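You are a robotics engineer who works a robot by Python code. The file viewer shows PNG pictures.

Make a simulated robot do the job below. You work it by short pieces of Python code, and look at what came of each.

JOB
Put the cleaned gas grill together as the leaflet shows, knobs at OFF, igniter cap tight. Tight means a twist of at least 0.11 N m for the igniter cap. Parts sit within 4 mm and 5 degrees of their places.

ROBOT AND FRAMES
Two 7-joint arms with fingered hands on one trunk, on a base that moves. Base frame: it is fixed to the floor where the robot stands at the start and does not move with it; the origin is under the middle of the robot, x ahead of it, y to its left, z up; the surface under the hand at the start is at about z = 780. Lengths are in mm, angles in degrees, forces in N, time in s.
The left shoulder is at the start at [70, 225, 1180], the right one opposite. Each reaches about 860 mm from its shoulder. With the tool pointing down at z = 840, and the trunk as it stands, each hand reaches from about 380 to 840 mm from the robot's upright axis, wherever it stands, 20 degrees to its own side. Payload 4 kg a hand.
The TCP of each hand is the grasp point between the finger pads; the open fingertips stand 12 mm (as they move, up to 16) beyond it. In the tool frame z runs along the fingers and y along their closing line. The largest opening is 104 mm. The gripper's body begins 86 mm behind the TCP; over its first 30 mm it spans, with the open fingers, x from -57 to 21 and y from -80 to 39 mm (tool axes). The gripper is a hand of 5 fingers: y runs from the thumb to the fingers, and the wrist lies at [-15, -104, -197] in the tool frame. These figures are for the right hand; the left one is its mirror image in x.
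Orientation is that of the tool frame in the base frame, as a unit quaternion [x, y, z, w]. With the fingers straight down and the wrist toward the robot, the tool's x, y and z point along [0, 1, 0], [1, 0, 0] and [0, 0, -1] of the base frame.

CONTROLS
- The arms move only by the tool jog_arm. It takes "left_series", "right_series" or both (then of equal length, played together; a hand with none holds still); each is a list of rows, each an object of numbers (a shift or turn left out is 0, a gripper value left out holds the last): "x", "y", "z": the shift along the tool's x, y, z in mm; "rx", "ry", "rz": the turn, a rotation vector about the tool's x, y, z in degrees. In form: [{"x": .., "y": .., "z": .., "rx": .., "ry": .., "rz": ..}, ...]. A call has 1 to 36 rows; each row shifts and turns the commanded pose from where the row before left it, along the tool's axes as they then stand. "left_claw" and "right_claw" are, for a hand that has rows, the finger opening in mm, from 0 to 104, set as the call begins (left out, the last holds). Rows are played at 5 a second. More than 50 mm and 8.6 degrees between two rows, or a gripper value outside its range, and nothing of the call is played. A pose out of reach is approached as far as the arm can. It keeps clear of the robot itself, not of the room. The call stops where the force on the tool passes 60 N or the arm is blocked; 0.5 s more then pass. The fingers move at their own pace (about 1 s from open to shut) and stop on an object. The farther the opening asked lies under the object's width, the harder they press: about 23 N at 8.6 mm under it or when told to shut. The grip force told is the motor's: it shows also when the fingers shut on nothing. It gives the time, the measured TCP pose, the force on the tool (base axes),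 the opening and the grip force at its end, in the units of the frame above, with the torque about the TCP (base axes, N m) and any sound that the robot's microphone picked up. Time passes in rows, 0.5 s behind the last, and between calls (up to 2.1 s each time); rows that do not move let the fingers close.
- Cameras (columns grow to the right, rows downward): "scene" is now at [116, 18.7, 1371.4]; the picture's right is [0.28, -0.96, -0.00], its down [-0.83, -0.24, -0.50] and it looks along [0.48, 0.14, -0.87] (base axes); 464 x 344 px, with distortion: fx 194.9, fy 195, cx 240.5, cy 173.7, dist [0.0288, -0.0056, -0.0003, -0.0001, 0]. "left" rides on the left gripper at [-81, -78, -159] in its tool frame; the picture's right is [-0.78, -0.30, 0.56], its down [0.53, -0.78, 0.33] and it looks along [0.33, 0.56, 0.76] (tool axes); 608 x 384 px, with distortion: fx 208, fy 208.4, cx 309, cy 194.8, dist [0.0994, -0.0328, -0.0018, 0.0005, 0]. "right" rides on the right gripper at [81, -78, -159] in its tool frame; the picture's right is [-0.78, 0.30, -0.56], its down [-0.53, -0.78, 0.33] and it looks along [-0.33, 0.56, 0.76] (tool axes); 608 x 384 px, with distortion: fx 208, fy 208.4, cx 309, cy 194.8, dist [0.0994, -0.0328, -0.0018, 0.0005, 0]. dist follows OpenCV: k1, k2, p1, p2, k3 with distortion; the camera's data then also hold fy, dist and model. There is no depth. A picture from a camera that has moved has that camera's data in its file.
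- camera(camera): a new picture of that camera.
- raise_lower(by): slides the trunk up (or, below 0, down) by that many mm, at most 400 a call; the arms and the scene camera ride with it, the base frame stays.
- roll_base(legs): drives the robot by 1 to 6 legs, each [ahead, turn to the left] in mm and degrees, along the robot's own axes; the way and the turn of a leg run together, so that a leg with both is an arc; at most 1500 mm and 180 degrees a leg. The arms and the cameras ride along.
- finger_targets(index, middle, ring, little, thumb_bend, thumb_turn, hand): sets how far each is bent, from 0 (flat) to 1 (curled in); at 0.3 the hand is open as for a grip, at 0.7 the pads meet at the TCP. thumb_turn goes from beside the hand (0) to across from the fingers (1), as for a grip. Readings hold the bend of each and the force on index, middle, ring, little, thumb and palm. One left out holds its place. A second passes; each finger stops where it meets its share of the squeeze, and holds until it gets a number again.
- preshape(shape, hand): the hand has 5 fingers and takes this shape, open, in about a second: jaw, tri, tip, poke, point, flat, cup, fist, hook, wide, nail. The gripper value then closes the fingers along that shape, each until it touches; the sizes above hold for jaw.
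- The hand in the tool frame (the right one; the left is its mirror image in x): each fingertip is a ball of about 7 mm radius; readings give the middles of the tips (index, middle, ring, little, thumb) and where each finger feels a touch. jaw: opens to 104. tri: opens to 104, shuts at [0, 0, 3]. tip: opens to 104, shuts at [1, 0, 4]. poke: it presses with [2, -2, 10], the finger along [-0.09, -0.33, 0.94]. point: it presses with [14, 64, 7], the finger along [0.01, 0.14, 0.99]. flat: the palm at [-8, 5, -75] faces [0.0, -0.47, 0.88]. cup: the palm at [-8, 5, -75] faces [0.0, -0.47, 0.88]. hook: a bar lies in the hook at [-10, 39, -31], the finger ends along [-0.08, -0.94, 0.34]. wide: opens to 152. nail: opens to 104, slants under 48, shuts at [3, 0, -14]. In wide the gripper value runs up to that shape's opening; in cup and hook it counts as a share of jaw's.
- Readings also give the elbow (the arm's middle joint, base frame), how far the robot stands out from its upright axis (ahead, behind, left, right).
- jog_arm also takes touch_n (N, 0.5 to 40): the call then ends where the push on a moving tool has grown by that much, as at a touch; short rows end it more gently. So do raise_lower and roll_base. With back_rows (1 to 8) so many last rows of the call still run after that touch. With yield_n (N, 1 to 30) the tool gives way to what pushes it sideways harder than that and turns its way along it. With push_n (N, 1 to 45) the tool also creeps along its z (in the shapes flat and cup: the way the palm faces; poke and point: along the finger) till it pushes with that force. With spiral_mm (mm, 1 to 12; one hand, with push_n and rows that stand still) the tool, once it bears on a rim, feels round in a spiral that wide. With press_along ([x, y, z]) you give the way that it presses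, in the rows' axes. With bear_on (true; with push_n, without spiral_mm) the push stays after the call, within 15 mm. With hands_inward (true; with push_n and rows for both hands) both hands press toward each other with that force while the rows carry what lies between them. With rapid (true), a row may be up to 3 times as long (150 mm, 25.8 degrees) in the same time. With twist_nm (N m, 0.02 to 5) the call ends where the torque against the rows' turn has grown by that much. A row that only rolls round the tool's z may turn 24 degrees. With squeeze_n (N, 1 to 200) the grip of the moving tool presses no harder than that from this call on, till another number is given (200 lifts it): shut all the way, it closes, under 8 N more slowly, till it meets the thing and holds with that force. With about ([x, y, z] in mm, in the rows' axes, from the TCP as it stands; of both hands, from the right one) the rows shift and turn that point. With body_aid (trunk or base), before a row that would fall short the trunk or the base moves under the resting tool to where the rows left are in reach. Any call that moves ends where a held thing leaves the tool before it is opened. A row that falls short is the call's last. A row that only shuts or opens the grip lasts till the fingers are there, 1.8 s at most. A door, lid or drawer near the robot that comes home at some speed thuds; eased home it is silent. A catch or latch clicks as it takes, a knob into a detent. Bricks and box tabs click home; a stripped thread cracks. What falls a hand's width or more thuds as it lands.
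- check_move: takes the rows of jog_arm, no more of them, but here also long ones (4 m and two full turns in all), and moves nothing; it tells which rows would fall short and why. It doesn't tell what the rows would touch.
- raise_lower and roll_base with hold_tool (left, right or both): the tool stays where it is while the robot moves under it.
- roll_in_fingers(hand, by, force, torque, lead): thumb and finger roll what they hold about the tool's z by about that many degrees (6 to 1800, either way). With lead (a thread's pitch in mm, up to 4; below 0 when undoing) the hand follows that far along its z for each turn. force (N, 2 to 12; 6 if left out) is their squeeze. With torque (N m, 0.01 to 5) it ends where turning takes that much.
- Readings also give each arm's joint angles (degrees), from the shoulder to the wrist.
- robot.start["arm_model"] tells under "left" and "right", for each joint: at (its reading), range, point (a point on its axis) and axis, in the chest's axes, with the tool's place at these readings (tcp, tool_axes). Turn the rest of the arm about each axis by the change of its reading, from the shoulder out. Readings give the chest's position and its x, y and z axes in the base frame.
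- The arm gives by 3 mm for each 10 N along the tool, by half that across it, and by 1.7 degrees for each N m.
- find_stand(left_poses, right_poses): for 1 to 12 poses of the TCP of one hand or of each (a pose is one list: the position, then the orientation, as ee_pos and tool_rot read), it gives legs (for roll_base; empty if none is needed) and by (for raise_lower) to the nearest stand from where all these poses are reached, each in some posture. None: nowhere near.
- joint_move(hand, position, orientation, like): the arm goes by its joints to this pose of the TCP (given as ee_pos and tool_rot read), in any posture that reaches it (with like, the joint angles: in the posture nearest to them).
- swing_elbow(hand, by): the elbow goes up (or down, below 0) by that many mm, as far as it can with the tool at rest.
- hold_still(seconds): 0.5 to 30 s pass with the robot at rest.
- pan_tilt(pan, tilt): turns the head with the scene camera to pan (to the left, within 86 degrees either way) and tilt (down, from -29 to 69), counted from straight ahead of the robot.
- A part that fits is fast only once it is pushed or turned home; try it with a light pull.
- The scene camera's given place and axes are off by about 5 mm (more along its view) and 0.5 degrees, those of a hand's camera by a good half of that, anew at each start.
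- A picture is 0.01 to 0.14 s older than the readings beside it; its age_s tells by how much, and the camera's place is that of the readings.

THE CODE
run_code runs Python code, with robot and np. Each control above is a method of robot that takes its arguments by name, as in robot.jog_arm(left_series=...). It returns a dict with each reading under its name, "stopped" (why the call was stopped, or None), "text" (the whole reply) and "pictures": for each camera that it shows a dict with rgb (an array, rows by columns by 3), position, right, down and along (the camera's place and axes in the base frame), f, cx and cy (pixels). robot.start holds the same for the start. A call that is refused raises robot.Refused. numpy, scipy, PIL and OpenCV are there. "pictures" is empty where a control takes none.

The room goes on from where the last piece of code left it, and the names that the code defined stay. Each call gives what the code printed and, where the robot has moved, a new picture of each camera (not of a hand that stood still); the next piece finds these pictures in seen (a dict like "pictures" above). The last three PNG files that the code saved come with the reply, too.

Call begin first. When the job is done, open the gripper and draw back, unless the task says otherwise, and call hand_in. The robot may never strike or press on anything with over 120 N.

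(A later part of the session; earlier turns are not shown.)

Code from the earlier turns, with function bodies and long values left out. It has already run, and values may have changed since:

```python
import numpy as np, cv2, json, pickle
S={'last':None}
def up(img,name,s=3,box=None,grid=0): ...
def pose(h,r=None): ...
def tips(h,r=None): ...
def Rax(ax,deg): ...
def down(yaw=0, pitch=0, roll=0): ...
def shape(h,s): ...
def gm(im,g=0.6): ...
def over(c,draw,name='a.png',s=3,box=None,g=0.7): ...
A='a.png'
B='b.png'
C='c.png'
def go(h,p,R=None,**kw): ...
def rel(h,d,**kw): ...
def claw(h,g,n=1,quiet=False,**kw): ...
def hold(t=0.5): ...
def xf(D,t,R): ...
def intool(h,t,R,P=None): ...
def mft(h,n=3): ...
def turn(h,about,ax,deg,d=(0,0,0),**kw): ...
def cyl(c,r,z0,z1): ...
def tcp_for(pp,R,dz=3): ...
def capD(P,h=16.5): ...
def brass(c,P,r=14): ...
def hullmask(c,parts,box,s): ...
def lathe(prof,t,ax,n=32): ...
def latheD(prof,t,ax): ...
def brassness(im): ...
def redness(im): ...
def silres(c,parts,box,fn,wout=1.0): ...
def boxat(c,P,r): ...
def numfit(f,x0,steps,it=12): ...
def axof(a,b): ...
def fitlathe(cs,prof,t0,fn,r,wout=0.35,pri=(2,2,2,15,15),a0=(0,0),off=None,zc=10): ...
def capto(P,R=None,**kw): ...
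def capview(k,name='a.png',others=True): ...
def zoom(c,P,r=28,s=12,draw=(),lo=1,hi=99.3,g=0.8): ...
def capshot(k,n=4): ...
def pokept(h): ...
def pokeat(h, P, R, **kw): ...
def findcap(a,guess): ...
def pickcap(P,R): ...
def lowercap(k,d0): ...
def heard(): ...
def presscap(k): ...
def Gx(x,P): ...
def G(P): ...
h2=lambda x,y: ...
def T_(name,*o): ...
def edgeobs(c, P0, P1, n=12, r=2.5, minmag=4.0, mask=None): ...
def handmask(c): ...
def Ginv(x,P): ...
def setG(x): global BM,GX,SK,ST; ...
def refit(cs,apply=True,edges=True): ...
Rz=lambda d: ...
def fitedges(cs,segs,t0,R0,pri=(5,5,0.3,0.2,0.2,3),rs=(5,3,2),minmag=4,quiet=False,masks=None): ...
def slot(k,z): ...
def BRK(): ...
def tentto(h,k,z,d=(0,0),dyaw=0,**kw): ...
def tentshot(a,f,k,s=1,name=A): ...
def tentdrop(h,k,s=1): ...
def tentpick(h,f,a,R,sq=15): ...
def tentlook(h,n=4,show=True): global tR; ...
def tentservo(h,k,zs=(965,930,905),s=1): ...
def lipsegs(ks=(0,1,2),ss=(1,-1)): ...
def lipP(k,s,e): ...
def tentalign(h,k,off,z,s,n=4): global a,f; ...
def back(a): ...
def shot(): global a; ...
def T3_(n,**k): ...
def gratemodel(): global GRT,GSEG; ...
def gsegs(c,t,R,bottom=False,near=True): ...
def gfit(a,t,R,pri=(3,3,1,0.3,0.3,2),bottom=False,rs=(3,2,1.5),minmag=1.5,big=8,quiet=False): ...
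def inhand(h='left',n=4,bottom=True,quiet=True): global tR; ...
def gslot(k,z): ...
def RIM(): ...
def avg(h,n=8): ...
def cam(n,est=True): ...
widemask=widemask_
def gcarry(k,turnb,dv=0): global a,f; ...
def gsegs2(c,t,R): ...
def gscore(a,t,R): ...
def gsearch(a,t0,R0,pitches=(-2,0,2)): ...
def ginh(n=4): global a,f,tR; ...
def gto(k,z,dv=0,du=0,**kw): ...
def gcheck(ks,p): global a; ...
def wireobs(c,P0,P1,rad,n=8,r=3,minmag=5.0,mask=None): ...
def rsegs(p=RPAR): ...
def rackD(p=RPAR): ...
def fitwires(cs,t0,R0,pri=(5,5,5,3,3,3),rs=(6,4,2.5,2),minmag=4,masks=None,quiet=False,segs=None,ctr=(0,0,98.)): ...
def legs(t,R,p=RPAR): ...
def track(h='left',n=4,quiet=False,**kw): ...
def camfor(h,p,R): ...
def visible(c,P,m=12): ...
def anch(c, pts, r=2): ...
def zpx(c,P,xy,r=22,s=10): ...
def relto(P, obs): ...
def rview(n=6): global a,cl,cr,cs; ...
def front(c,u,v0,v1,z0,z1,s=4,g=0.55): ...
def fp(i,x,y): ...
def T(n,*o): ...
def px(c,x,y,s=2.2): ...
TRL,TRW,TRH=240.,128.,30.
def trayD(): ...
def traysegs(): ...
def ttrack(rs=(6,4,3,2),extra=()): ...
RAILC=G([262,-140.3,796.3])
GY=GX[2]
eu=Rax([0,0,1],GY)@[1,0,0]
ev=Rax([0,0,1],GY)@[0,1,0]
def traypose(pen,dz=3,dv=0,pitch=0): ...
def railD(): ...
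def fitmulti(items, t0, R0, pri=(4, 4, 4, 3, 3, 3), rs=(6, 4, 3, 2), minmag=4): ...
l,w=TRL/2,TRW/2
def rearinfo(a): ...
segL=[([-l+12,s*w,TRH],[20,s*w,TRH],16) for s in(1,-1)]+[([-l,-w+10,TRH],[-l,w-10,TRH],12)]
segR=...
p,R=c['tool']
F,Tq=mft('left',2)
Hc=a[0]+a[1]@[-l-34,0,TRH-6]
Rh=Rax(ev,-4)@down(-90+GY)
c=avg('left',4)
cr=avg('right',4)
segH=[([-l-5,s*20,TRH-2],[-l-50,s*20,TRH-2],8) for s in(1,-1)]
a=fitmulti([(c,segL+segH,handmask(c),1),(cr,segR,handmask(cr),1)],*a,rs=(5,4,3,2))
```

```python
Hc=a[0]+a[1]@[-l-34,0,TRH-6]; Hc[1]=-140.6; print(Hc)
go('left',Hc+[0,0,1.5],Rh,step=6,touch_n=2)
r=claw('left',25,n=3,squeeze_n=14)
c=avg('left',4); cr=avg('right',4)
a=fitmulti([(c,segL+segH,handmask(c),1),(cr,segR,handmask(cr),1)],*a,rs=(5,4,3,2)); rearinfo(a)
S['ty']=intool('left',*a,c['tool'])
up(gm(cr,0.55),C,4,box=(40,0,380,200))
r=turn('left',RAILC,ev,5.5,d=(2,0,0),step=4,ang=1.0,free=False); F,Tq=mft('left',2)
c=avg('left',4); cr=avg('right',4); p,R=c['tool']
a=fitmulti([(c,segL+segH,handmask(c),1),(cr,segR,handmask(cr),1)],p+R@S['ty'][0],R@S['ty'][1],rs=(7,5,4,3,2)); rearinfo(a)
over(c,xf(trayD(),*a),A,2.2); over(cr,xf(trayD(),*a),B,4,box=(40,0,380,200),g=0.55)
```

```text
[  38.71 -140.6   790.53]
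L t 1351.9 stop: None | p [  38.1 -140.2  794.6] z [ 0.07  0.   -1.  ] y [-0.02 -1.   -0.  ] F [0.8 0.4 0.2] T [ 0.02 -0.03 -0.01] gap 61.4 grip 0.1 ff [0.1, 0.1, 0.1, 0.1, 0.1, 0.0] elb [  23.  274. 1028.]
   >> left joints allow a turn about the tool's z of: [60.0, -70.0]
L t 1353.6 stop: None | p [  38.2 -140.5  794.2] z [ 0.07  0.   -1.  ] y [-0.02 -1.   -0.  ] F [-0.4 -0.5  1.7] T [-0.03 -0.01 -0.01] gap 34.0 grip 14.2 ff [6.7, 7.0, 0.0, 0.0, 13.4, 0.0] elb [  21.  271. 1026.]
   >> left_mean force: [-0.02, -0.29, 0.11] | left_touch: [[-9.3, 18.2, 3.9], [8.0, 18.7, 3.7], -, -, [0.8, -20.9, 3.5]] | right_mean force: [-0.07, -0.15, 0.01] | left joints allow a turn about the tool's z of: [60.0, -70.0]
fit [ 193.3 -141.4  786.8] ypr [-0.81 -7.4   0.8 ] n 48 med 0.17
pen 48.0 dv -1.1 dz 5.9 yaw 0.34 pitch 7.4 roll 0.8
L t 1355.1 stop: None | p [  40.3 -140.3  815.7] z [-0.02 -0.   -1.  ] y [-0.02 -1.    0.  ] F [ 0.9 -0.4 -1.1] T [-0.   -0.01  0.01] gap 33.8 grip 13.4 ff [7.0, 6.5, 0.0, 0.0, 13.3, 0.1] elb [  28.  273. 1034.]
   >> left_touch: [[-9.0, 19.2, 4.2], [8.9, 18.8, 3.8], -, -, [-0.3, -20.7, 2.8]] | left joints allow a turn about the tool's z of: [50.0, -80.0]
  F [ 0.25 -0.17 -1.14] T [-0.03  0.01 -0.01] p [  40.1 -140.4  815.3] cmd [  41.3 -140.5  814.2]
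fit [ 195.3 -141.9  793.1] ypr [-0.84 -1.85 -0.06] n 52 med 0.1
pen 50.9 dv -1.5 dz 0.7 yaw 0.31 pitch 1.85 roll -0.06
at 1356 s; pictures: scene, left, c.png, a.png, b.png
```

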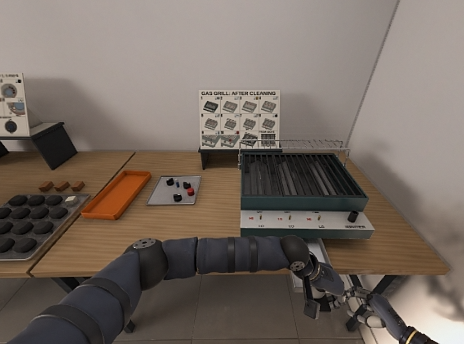

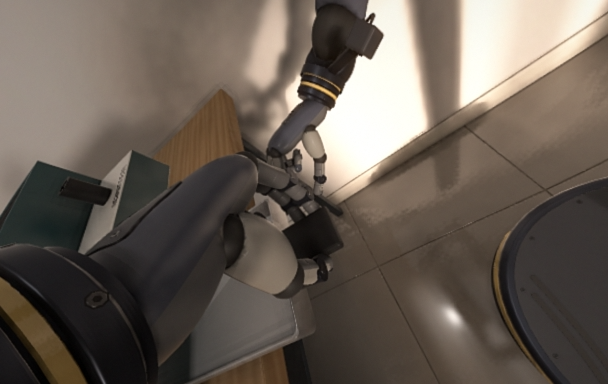

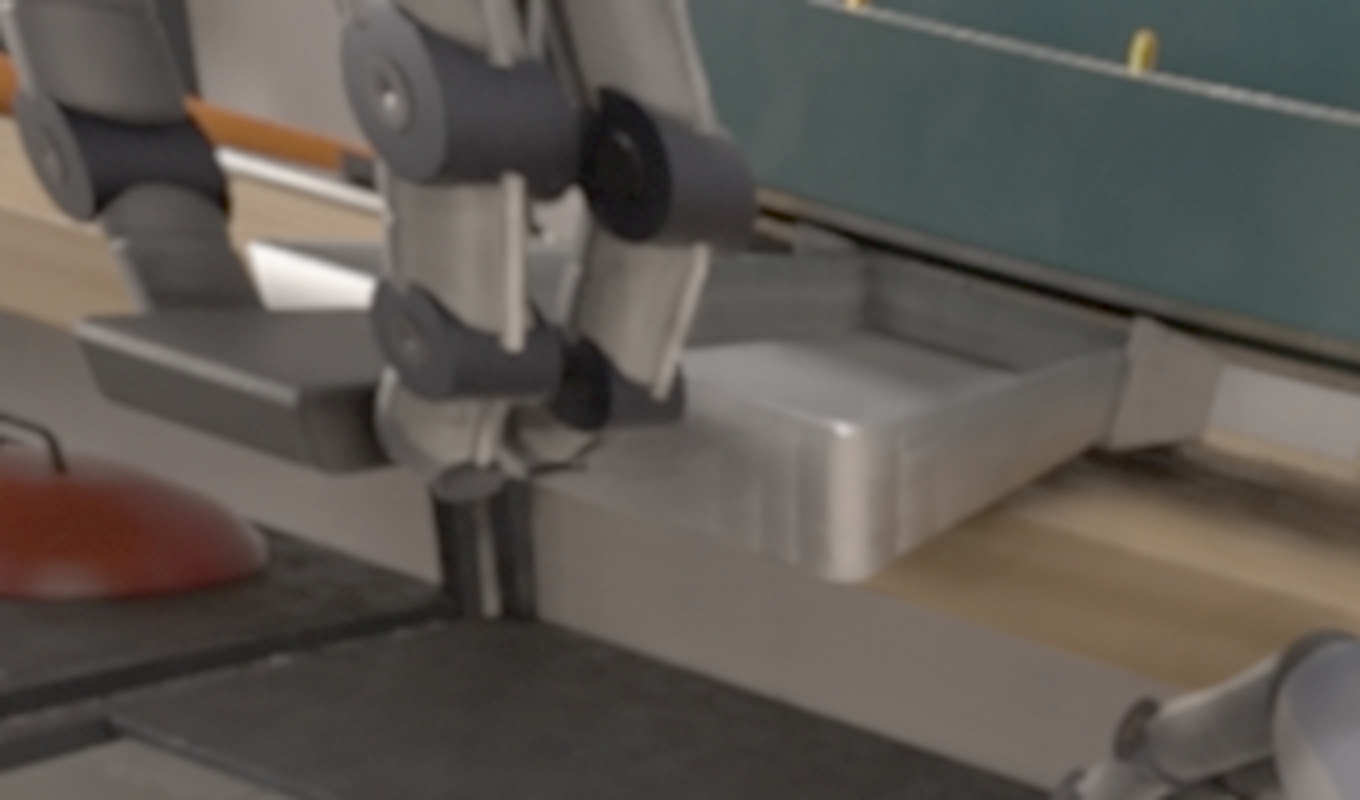

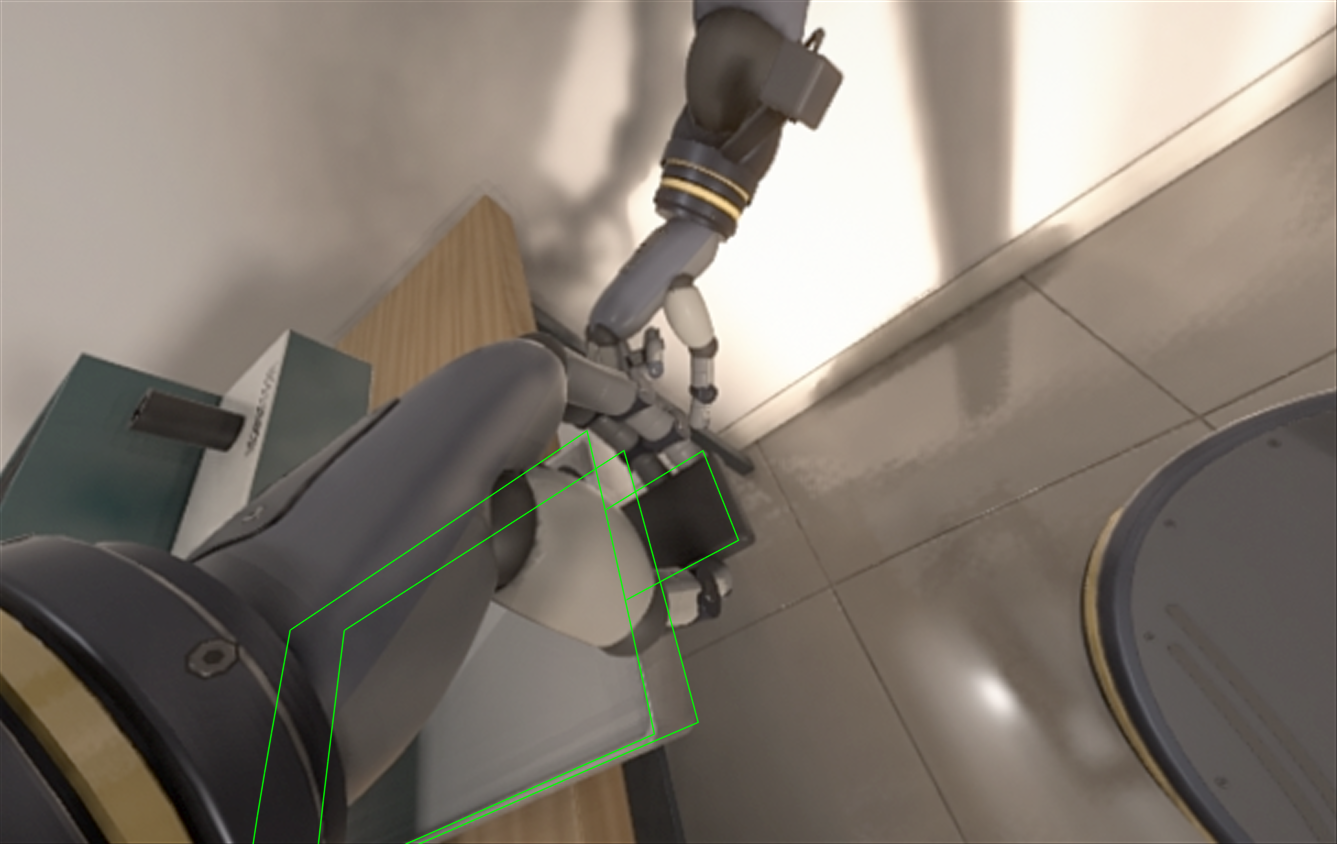

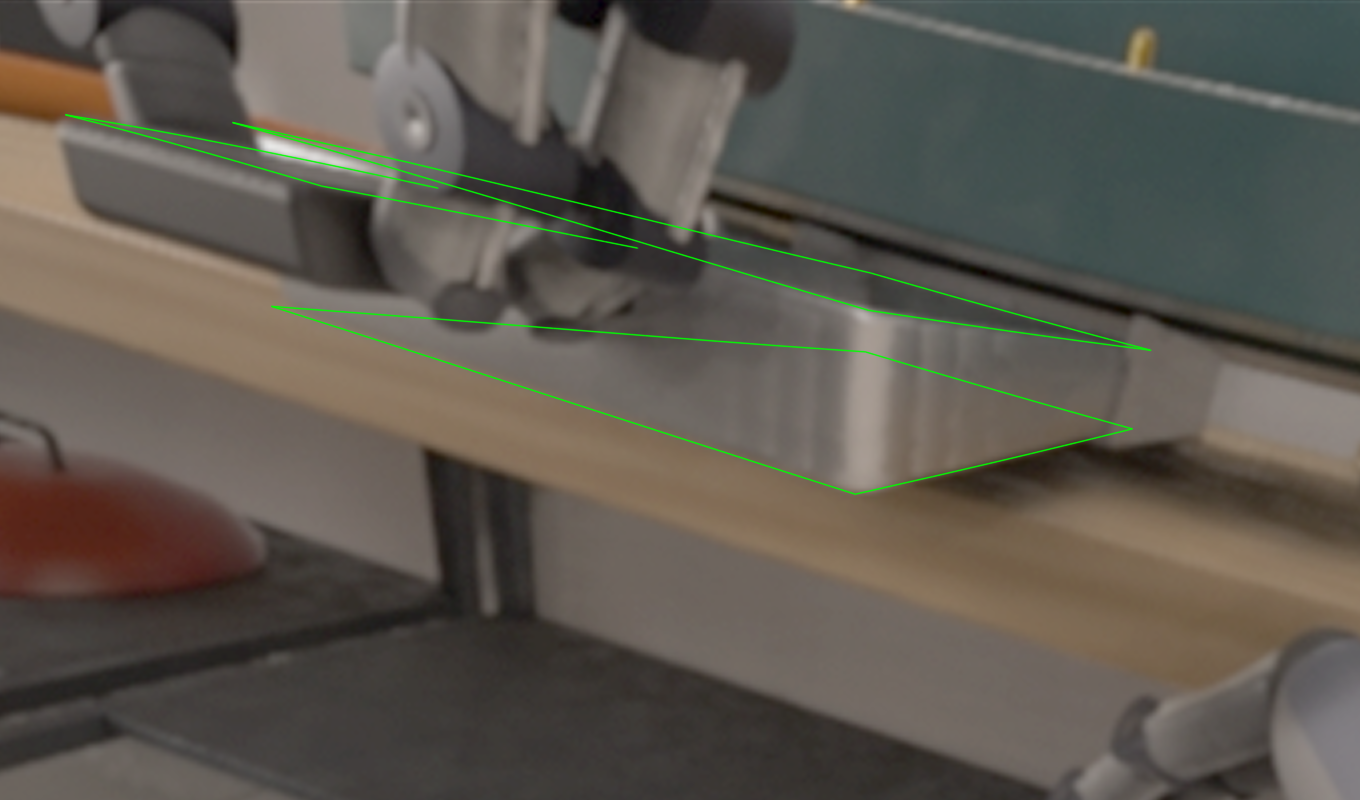

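```python
S['ty']=intool('left',*a,c['tool'])
rel('left',[0,0,6.5]+eu*10,step=4,free=False,quiet=True)
r=rel('left',eu*55,step=5,touch_n=4,free=False); F,Tq=mft('left',2)
if not r['stopped']:
    r=rel('left',eu*55,step=5,touch_n=4,free=False); F,Tq=mft('left',2)
c=avg('left',4); cr=avg('right',4); p,R=c['tool']
segL=[([-l+12,w,TRH],[-l+35,w,TRH],6),([-l,0,TRH],[-l,w-10,TRH],8)]
segR=[([-l+10,-w,TRH],[-l+55,-w,TRH],8),([-l+10,-w+1,0],[-l+55,-w+1,0],8),([-l+1,-w+8,0],[-l+1,w-10,0],10)]
a=fitmulti([(c,segL+segH,handmask(c),1),(cr,segR,handmask(cr),1)],p+R@S['ty'][0],R@S['ty'][1],rs=(4,3,2),pri=(2,2,2,1,1,1)); rearinfo(a)
over(c,xf(trayD(),*a),A,2.2); over(cr,[],B,5,box=(160,0,420,170),g=0.55)
```

```text
L t 1359.6 stop: None | p [ 108.6 -141.7  821.4] z [-0.03  0.   -1.  ] y [-0.02 -1.   -0.  ] F [-0.7  0.4 -0.3] T [-0.04  0.03  0.01] gap 33.7 grip 13.3 ff [6.9, 6.3, 0.0, 0.0, 13.6, 0.0] elb [  29.  255. 1044.]
   >> left_touch: [[-9.3, 18.7, 3.2], [9.0, 18.5, 3.6], -, -, [0.9, -20.6, 3.0]] | left joints allow a turn about the tool's z of: [30.0, -90.0]
  F [-0.23  0.25 -0.49] T [-0.01  0.    0.  ] p [ 108.5 -141.7  821.4] cmd [ 106.2 -141.8  820.7]
L t 1363.2 stop: None | p [ 160.8 -142.3  821.3] z [-0.02 -0.   -1.  ] y [-0.02 -1.    0.  ] F [-1.2 -0.2  1.4] T [-0.01  0.   -0.03] gap 33.7 grip 14.2 ff [6.9, 6.8, 0.0, 0.0, 13.6, 0.0] elb [  29.  230. 1057.]
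   >> left_touch: [[-9.0, 19.1, 4.6], [8.8, 19.6, 3.6], -, -, [0.1, -20.6, 2.5]] | left joints allow a turn about the tool's z of: [20.0, -90.0]
  F [-0.65 -0.66  0.99] T [-0.01  0.03  0.01] p [ 160.7 -142.2  821.1] cmd [ 161.2 -142.9  820.7]
fit [ 313.3 -143.1  798.4] ypr [-1.   -1.09  1.11] n 31 med 0.26
pen 169.0 dv -0.8 dz 4.4 yaw 0.15 pitch 1.09 roll 1.11
at 1364 s; pictures: scene, left, a.png, b.png
```

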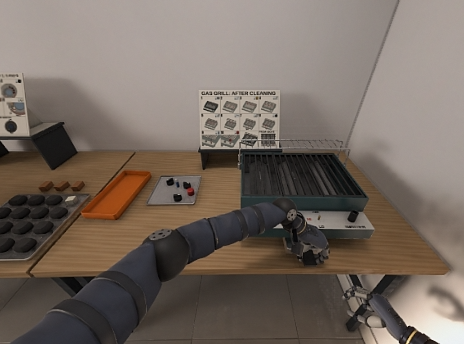

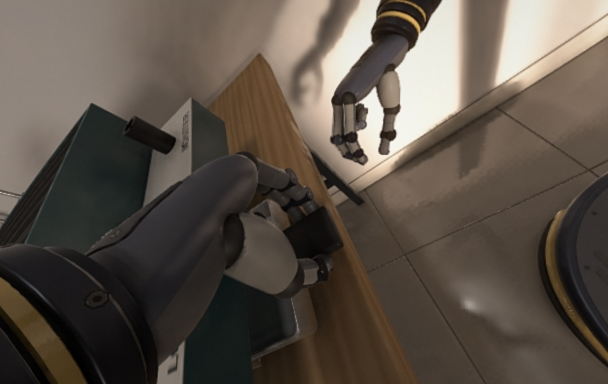

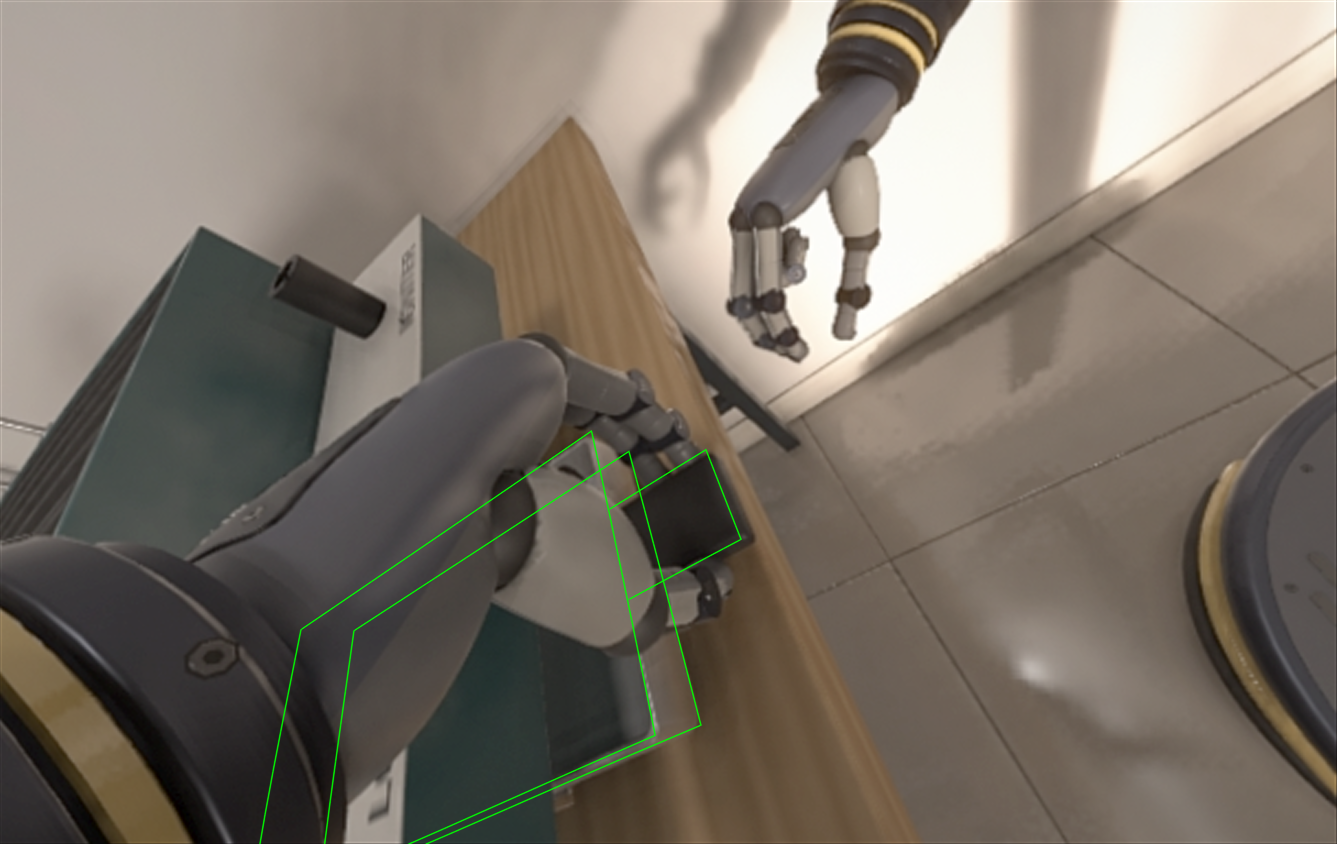

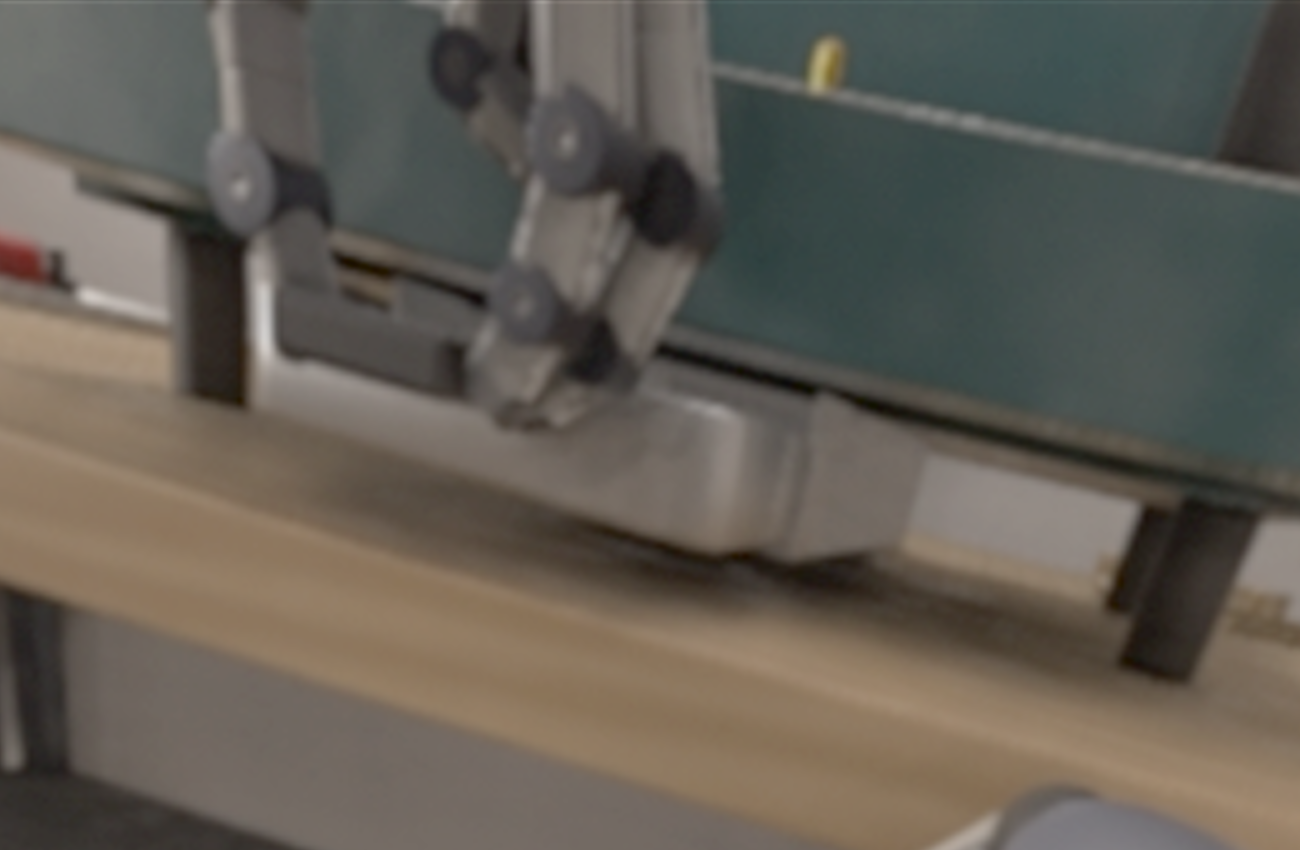

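```python
claw('left',62,n=3,quiet=True)
rel('left',[-10,0,35],step=8,touch_n=3,quiet=True)
Rp=down(-15,45)
go('left',[80,-141,850],Rp,step=20,ang=6,quiet=True)
claw('left',0,n=3,squeeze_n=8,quiet=True)
tp=tips('left')-pose('left')[0]; print(tp.round(1))
hend=RAILC+eu*(169-240-55)+[0,0,24]; print(hend)
pp=hend-tp[:2].mean(0)-eu*(7+14)
go('left',pp,Rp,step=10,touch_n=2); hold(0.5)
c=avg('left',4); cr=avg('right',4)
a=fitmulti([(c,segH,handmask(c),1),(cr,segR,handmask(cr),1)],*traypose(169,0),rs=(4,3,2),pri=(2,2,1,0.3,0.3,1)); rearinfo(a)
over(c,xf(trayD(),*a),A,2.2); over(cr,xf(trayD(),*a),B,5,box=(140,0,400,170),g=0.55)
```

```text
[[  1.6  -9.8  -1.3]
 [  5.7   6.5   0.5]
 [-37.8  35.7  36.1]
 [-40.1  48.1  39.4]
 [ -1.7   0.3  -6.6]]
[ 138.36 -138.54  820.3 ]
L t 1376.4 stop: None | p [ 114.  -137.   820.4] z [ 0.68 -0.18 -0.71] y [ 0.68 -0.19  0.71] F [ 0.6 -0.  -0.7] T [-0.02  0.01 -0.01] gap 0.0 grip 7.8 ff [0.0, 0.0, 0.0, 0.0, 0.0, 0.0] elb [-104.  245.  900.]
   >> left joints allow a turn about the tool's z of: [120.0, 0.0]
fit [ 313.6 -143.8  796.2] ypr [-0.86  0.09  0.43] n 25 med 0.23
pen 169.4 dv -1.2 dz -0.2 yaw 0.29 pitch -0.09 roll 0.43
at 1377 s; pictures: scene, left, a.png, b.png
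```

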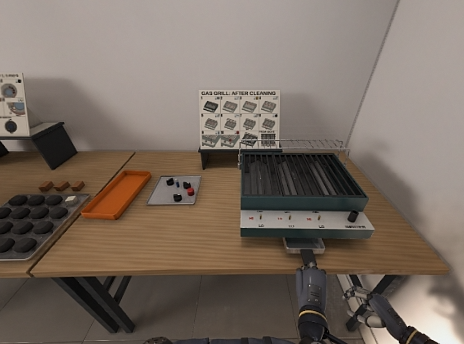

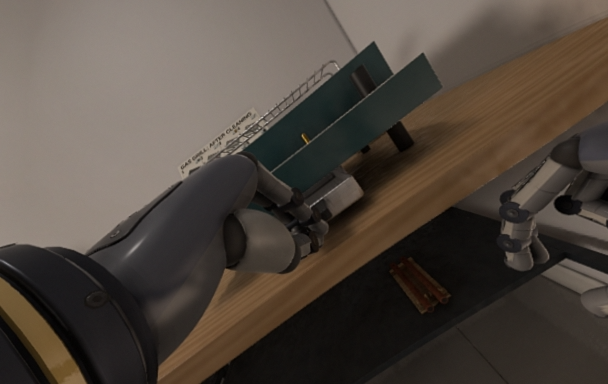

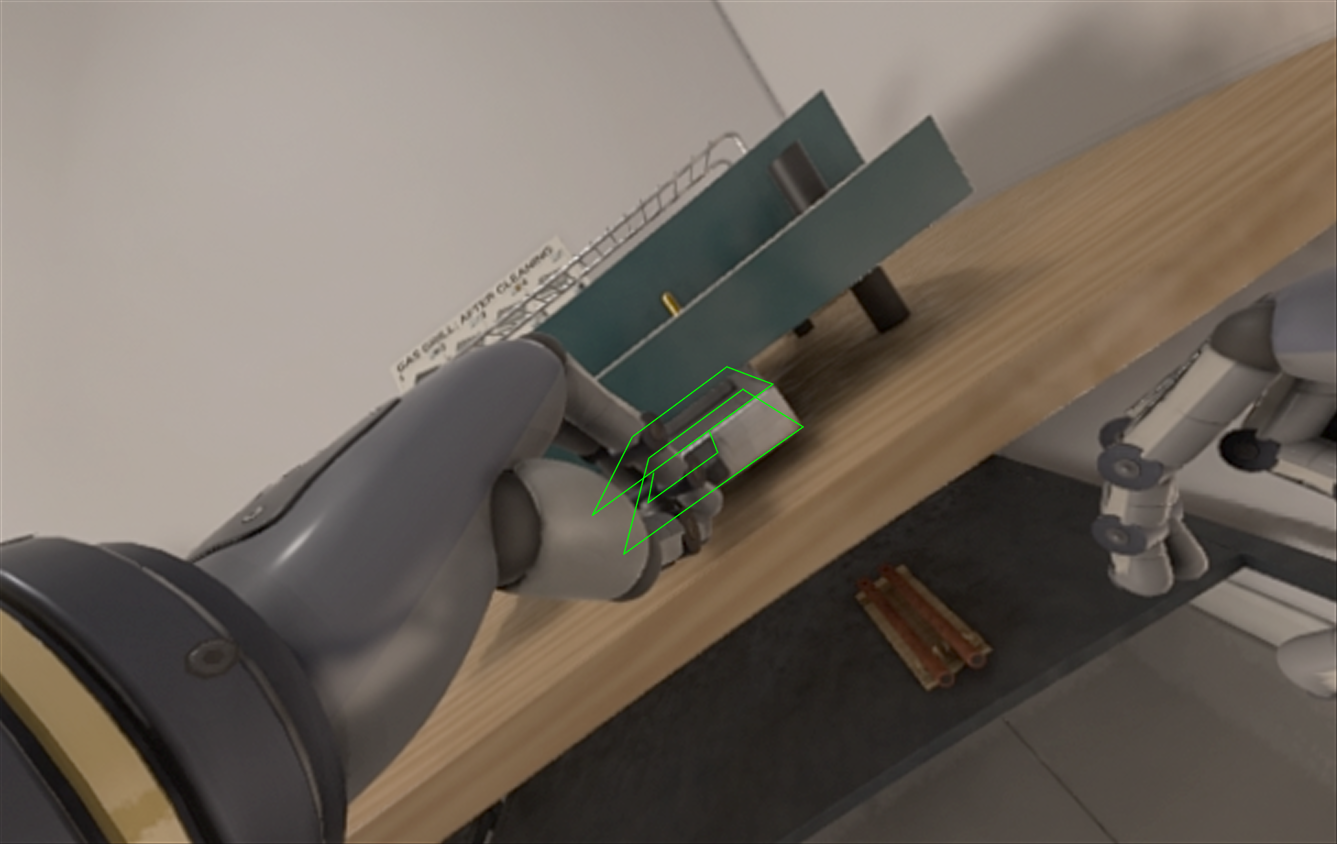

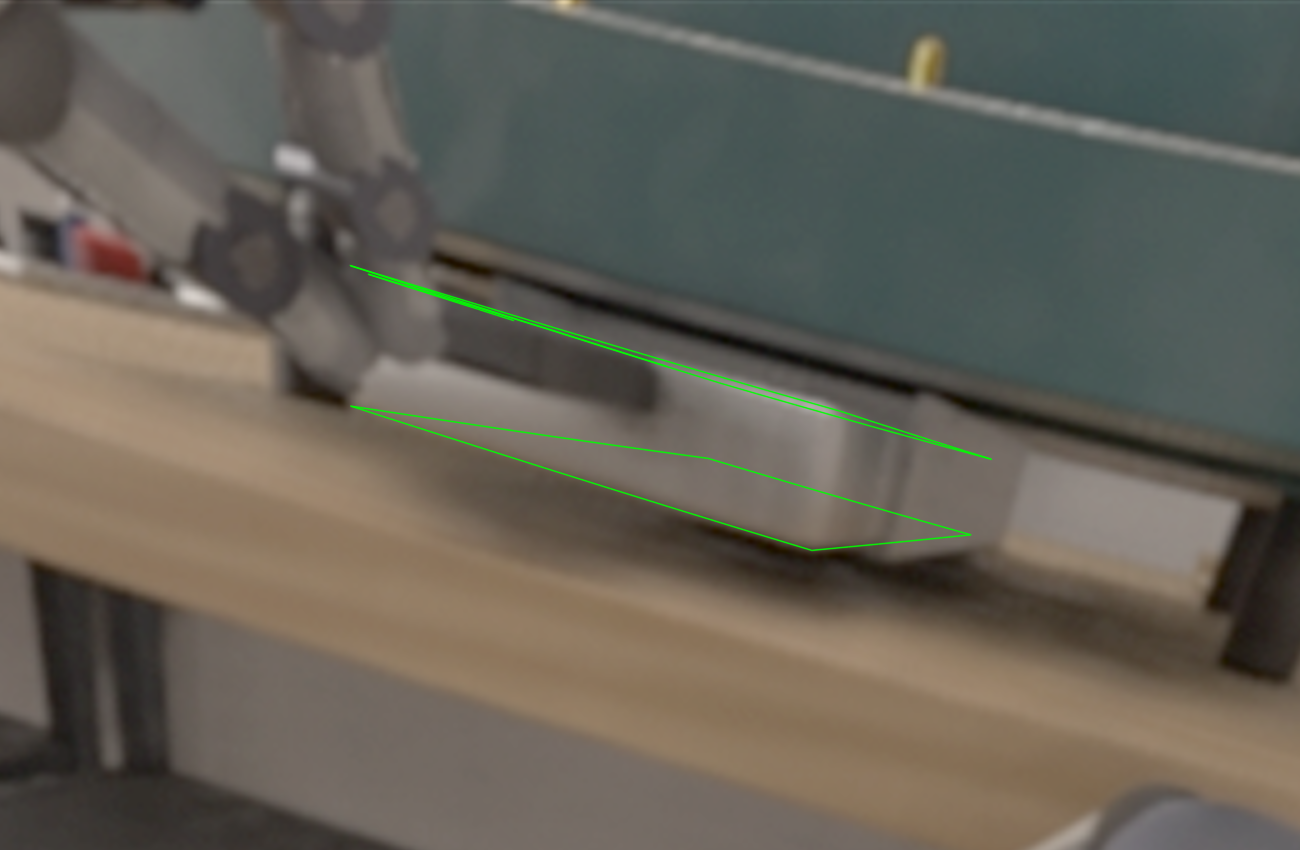

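```python
r=rel('left',eu*62,step=5,touch_n=5,free=False); F,Tq=mft('left',2)
if not r['stopped']:
    r=rel('left',eu*30,step=1.5,touch_n=4,free=False); F,Tq=mft('left',2)
print(tips('left').round(1)); heard()
c=avg('left',4); cr=avg('right',4)
over(cr,[],B,5,box=(160,0,420,170),g=0.55); up(gm(c),A,4,box=(220,80,480,300))
```

```text
L t 1379.9 stop: None | p [ 173.7 -138.6  820.3] z [ 0.68 -0.18 -0.71] y [ 0.68 -0.19  0.71] F [-0.5 -0.1 -0.1] T [0.03 0.   0.03] gap 0.0 grip 8.1 ff [0.1, 0.0, 0.0, 0.0, 0.1, 0.0] elb [-79. 235. 920.]
   >> left joints allow a turn about the tool's z of: [110.0, 0.0]
  F [-0.42  0.1  -0.41] T [-0.01 -0.    0.  ] p [ 173.7 -138.5  820.4] cmd [ 175.7 -137.9  820.7]
L t 1385.0 stop: stopped in row 18 (left hand): the force on the tool changed by as much as was asked; the commanded pose now lies on the row's line, as far along as the tool got | p [ 198.9 -139.2  819.9] z [ 0.68 -0.18 -0.71] y [ 0.68 -0.19  0.71] F [-2.   0.1  1.9] T [-0.   -0.01 -0.01] gap 0.0 grip 8.1 ff [0.0, 0.0, 0.0, 0.0, 0.0, 0.0] elb [-56. 232. 934.]
   >> left joints allow a turn about the tool's z of: [110.0, 0.0] | stopped in row 18 (left hand): the force on the tool changed by as much as was asked; the commanded pose now lies on the row's line, as far along as the tool got
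  F [-2.32 -0.34  0.79] T [ 0.01 -0.03  0.  ] p [ 198.9 -138.8  819.7] cmd [ 198.9 -139.2  819.9]
[[ 201.4 -148.3  818.5]
 [ 203.4 -130.6  818.2]
 [ 157.2 -102.4  862.4]
 [ 156.4  -89.6  864.9]
 [ 197.6 -139.   814.3]]
at 1386 s; pictures: scene, left, b.png, a.png
```

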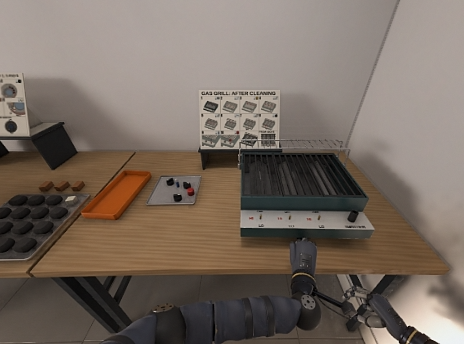

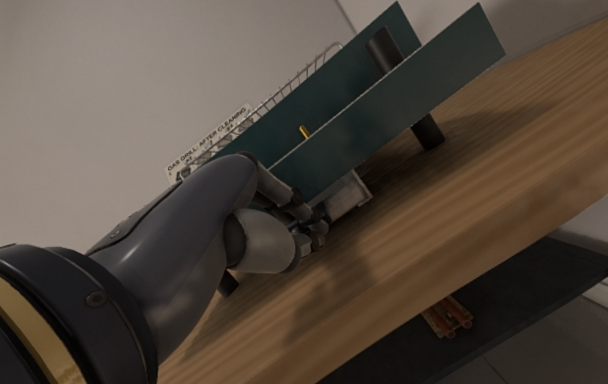

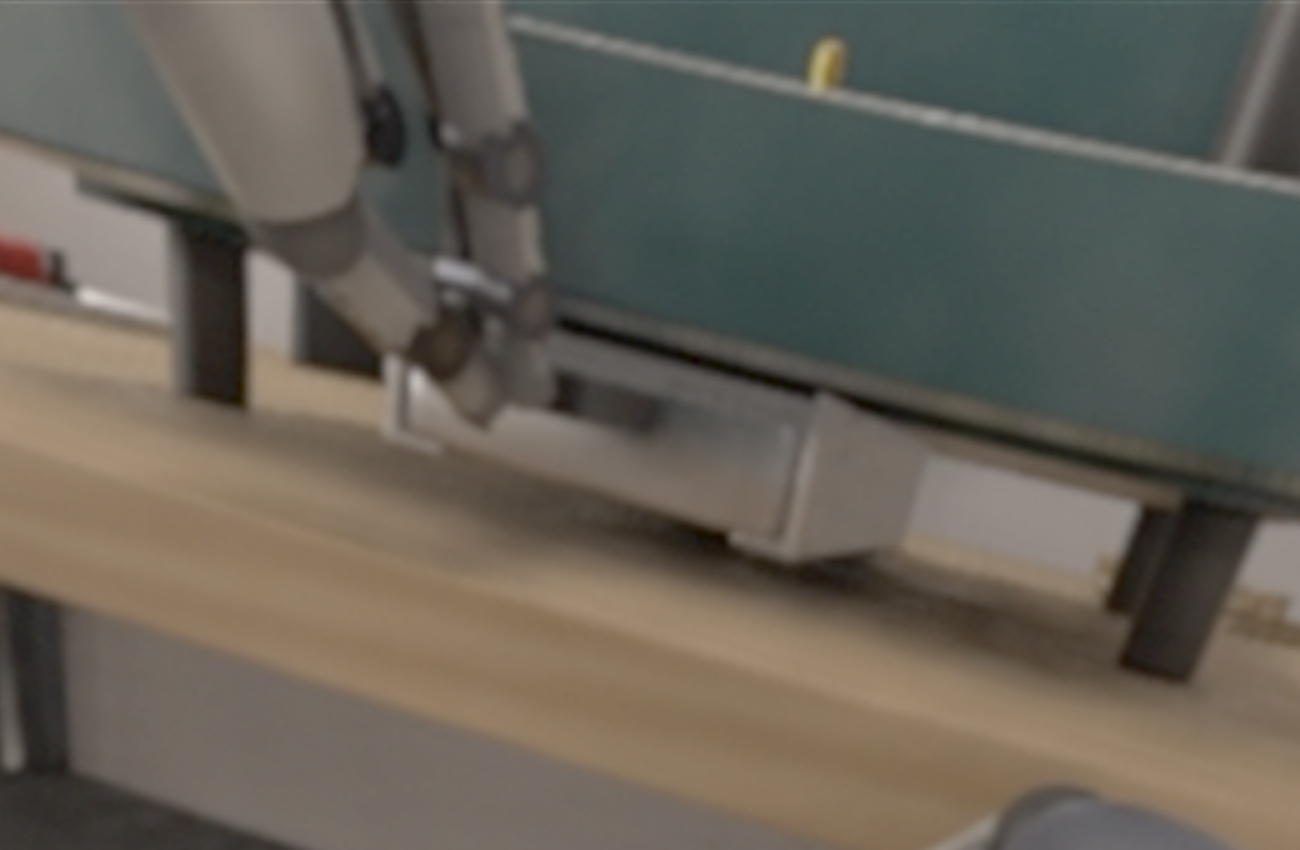

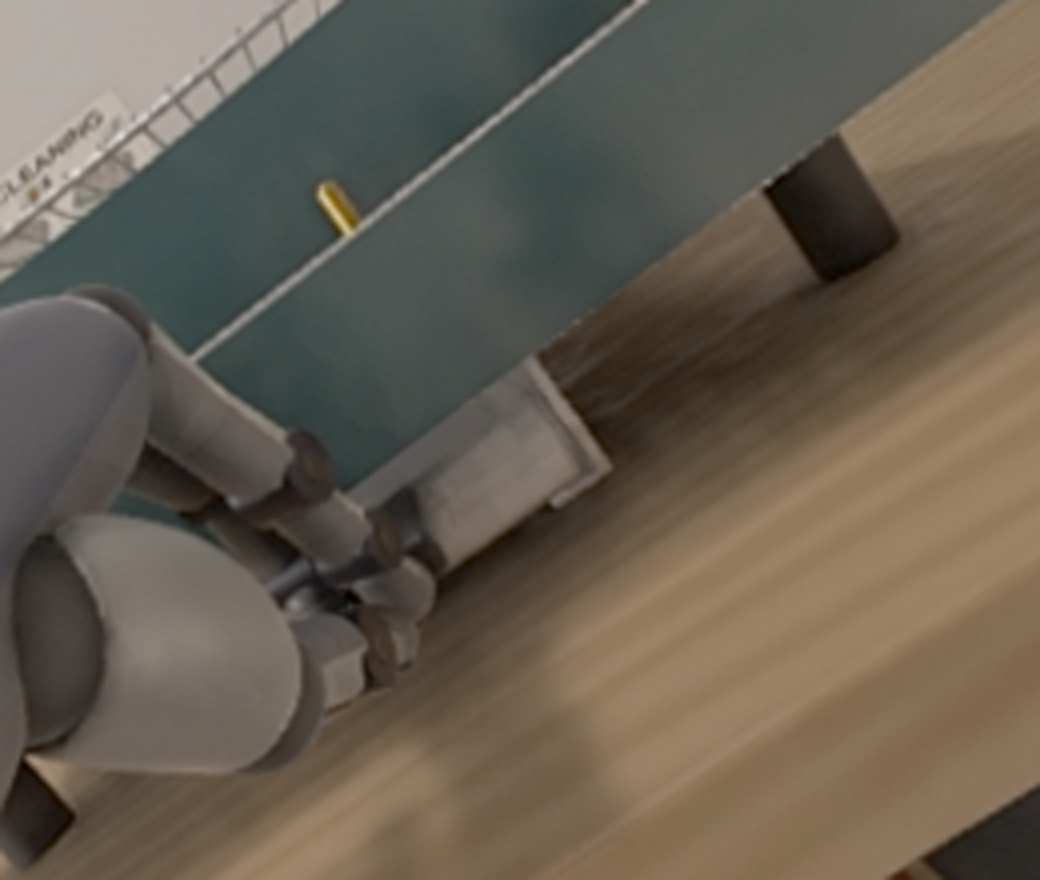

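```python
cb=avg('right',6)
r=rel('left',eu*8,step=1,touch_n=4,free=False); F,Tq=mft('left',2); print(tips('left')[:2].round(1))
rel('left',-eu*40,step=10,quiet=True)
go('left',[110,-60,900],down(-15,30),step=20,quiet=True); hold(0.5)
c=avg('left',4); cr=avg('right',6)
segR=[([-l+1,-w+8,0],[-l+1,w-10,0],10),([-l-55,-15,TRH-11],[-l-55,15,TRH-11],6),([-l-50,-20,TRH-11],[-l-5,-20,TRH-11],6)]
segH2=segH+[([-l-55,-15,TRH-1],[-l-55,15,TRH-1],6),([-l+1,-w+25,0],[-l+1,-25,0],6)]
a=fitmulti([(c,segH2,handmask(c),1),(cr,segR,handmask(cr),1)],*traypose(241,0),rs=(4,3,2),pri=(3,2,1,0.3,0.3,1)); rearinfo(a)
over(cr,xf(trayD(),*a)+railD(),B,6,box=(200,20,380,150),g=0.55); over(c,xf(trayD(),*a),A,4,box=(260,100,560,330))
d=np.abs(cb['rgb'].astype(float)-cr['rgb']).mean(2); up(np.clip(d*8,0,255).astype(np.uint8)[...,None].repeat(3,2),C,4,box=(200,0,480,170))
```

```text
L t 1387.7 stop: stopped in row 6 (left hand): the force on the tool changed by as much as was asked; the commanded pose now lies on the row's line, as far along as the tool got | p [ 197.6 -140.   821.2] z [ 0.68 -0.18 -0.71] y [ 0.68 -0.19  0.71] F [-4.1 -1.1  1.1] T [ 0.03 -0.03  0.03] gap 0.0 grip 8.3 ff [0.0, 0.1, 0.0, 0.0, 0.0, 0.0] elb [-58. 236. 933.]
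   >> left joints allow a turn about the tool's z of: [110.0, 0.0] | stopped in row 6 (left hand): the force on the tool changed by as much as was asked; the commanded pose now lies on the row's line, as far along as the tool got
  F [-4.36 -0.56  1.08] T [ 0.02 -0.04  0.01] p [ 197.7 -140.   821.3] cmd [ 197.6 -140.   821.2]
[[ 200.2 -149.4  820.1]
 [ 201.2 -131.5  819.5]]
fit [ 388.1 -143.7  795.5] ypr [-1.52 -0.    0.14] n 49 med 0.31
pen 243.8 dv -0.9 dz -0.8 yaw -0.37 pitch 0.0 roll 0.14
at 1392 s; pictures: scene, left, b.png, a.png, c.png
```

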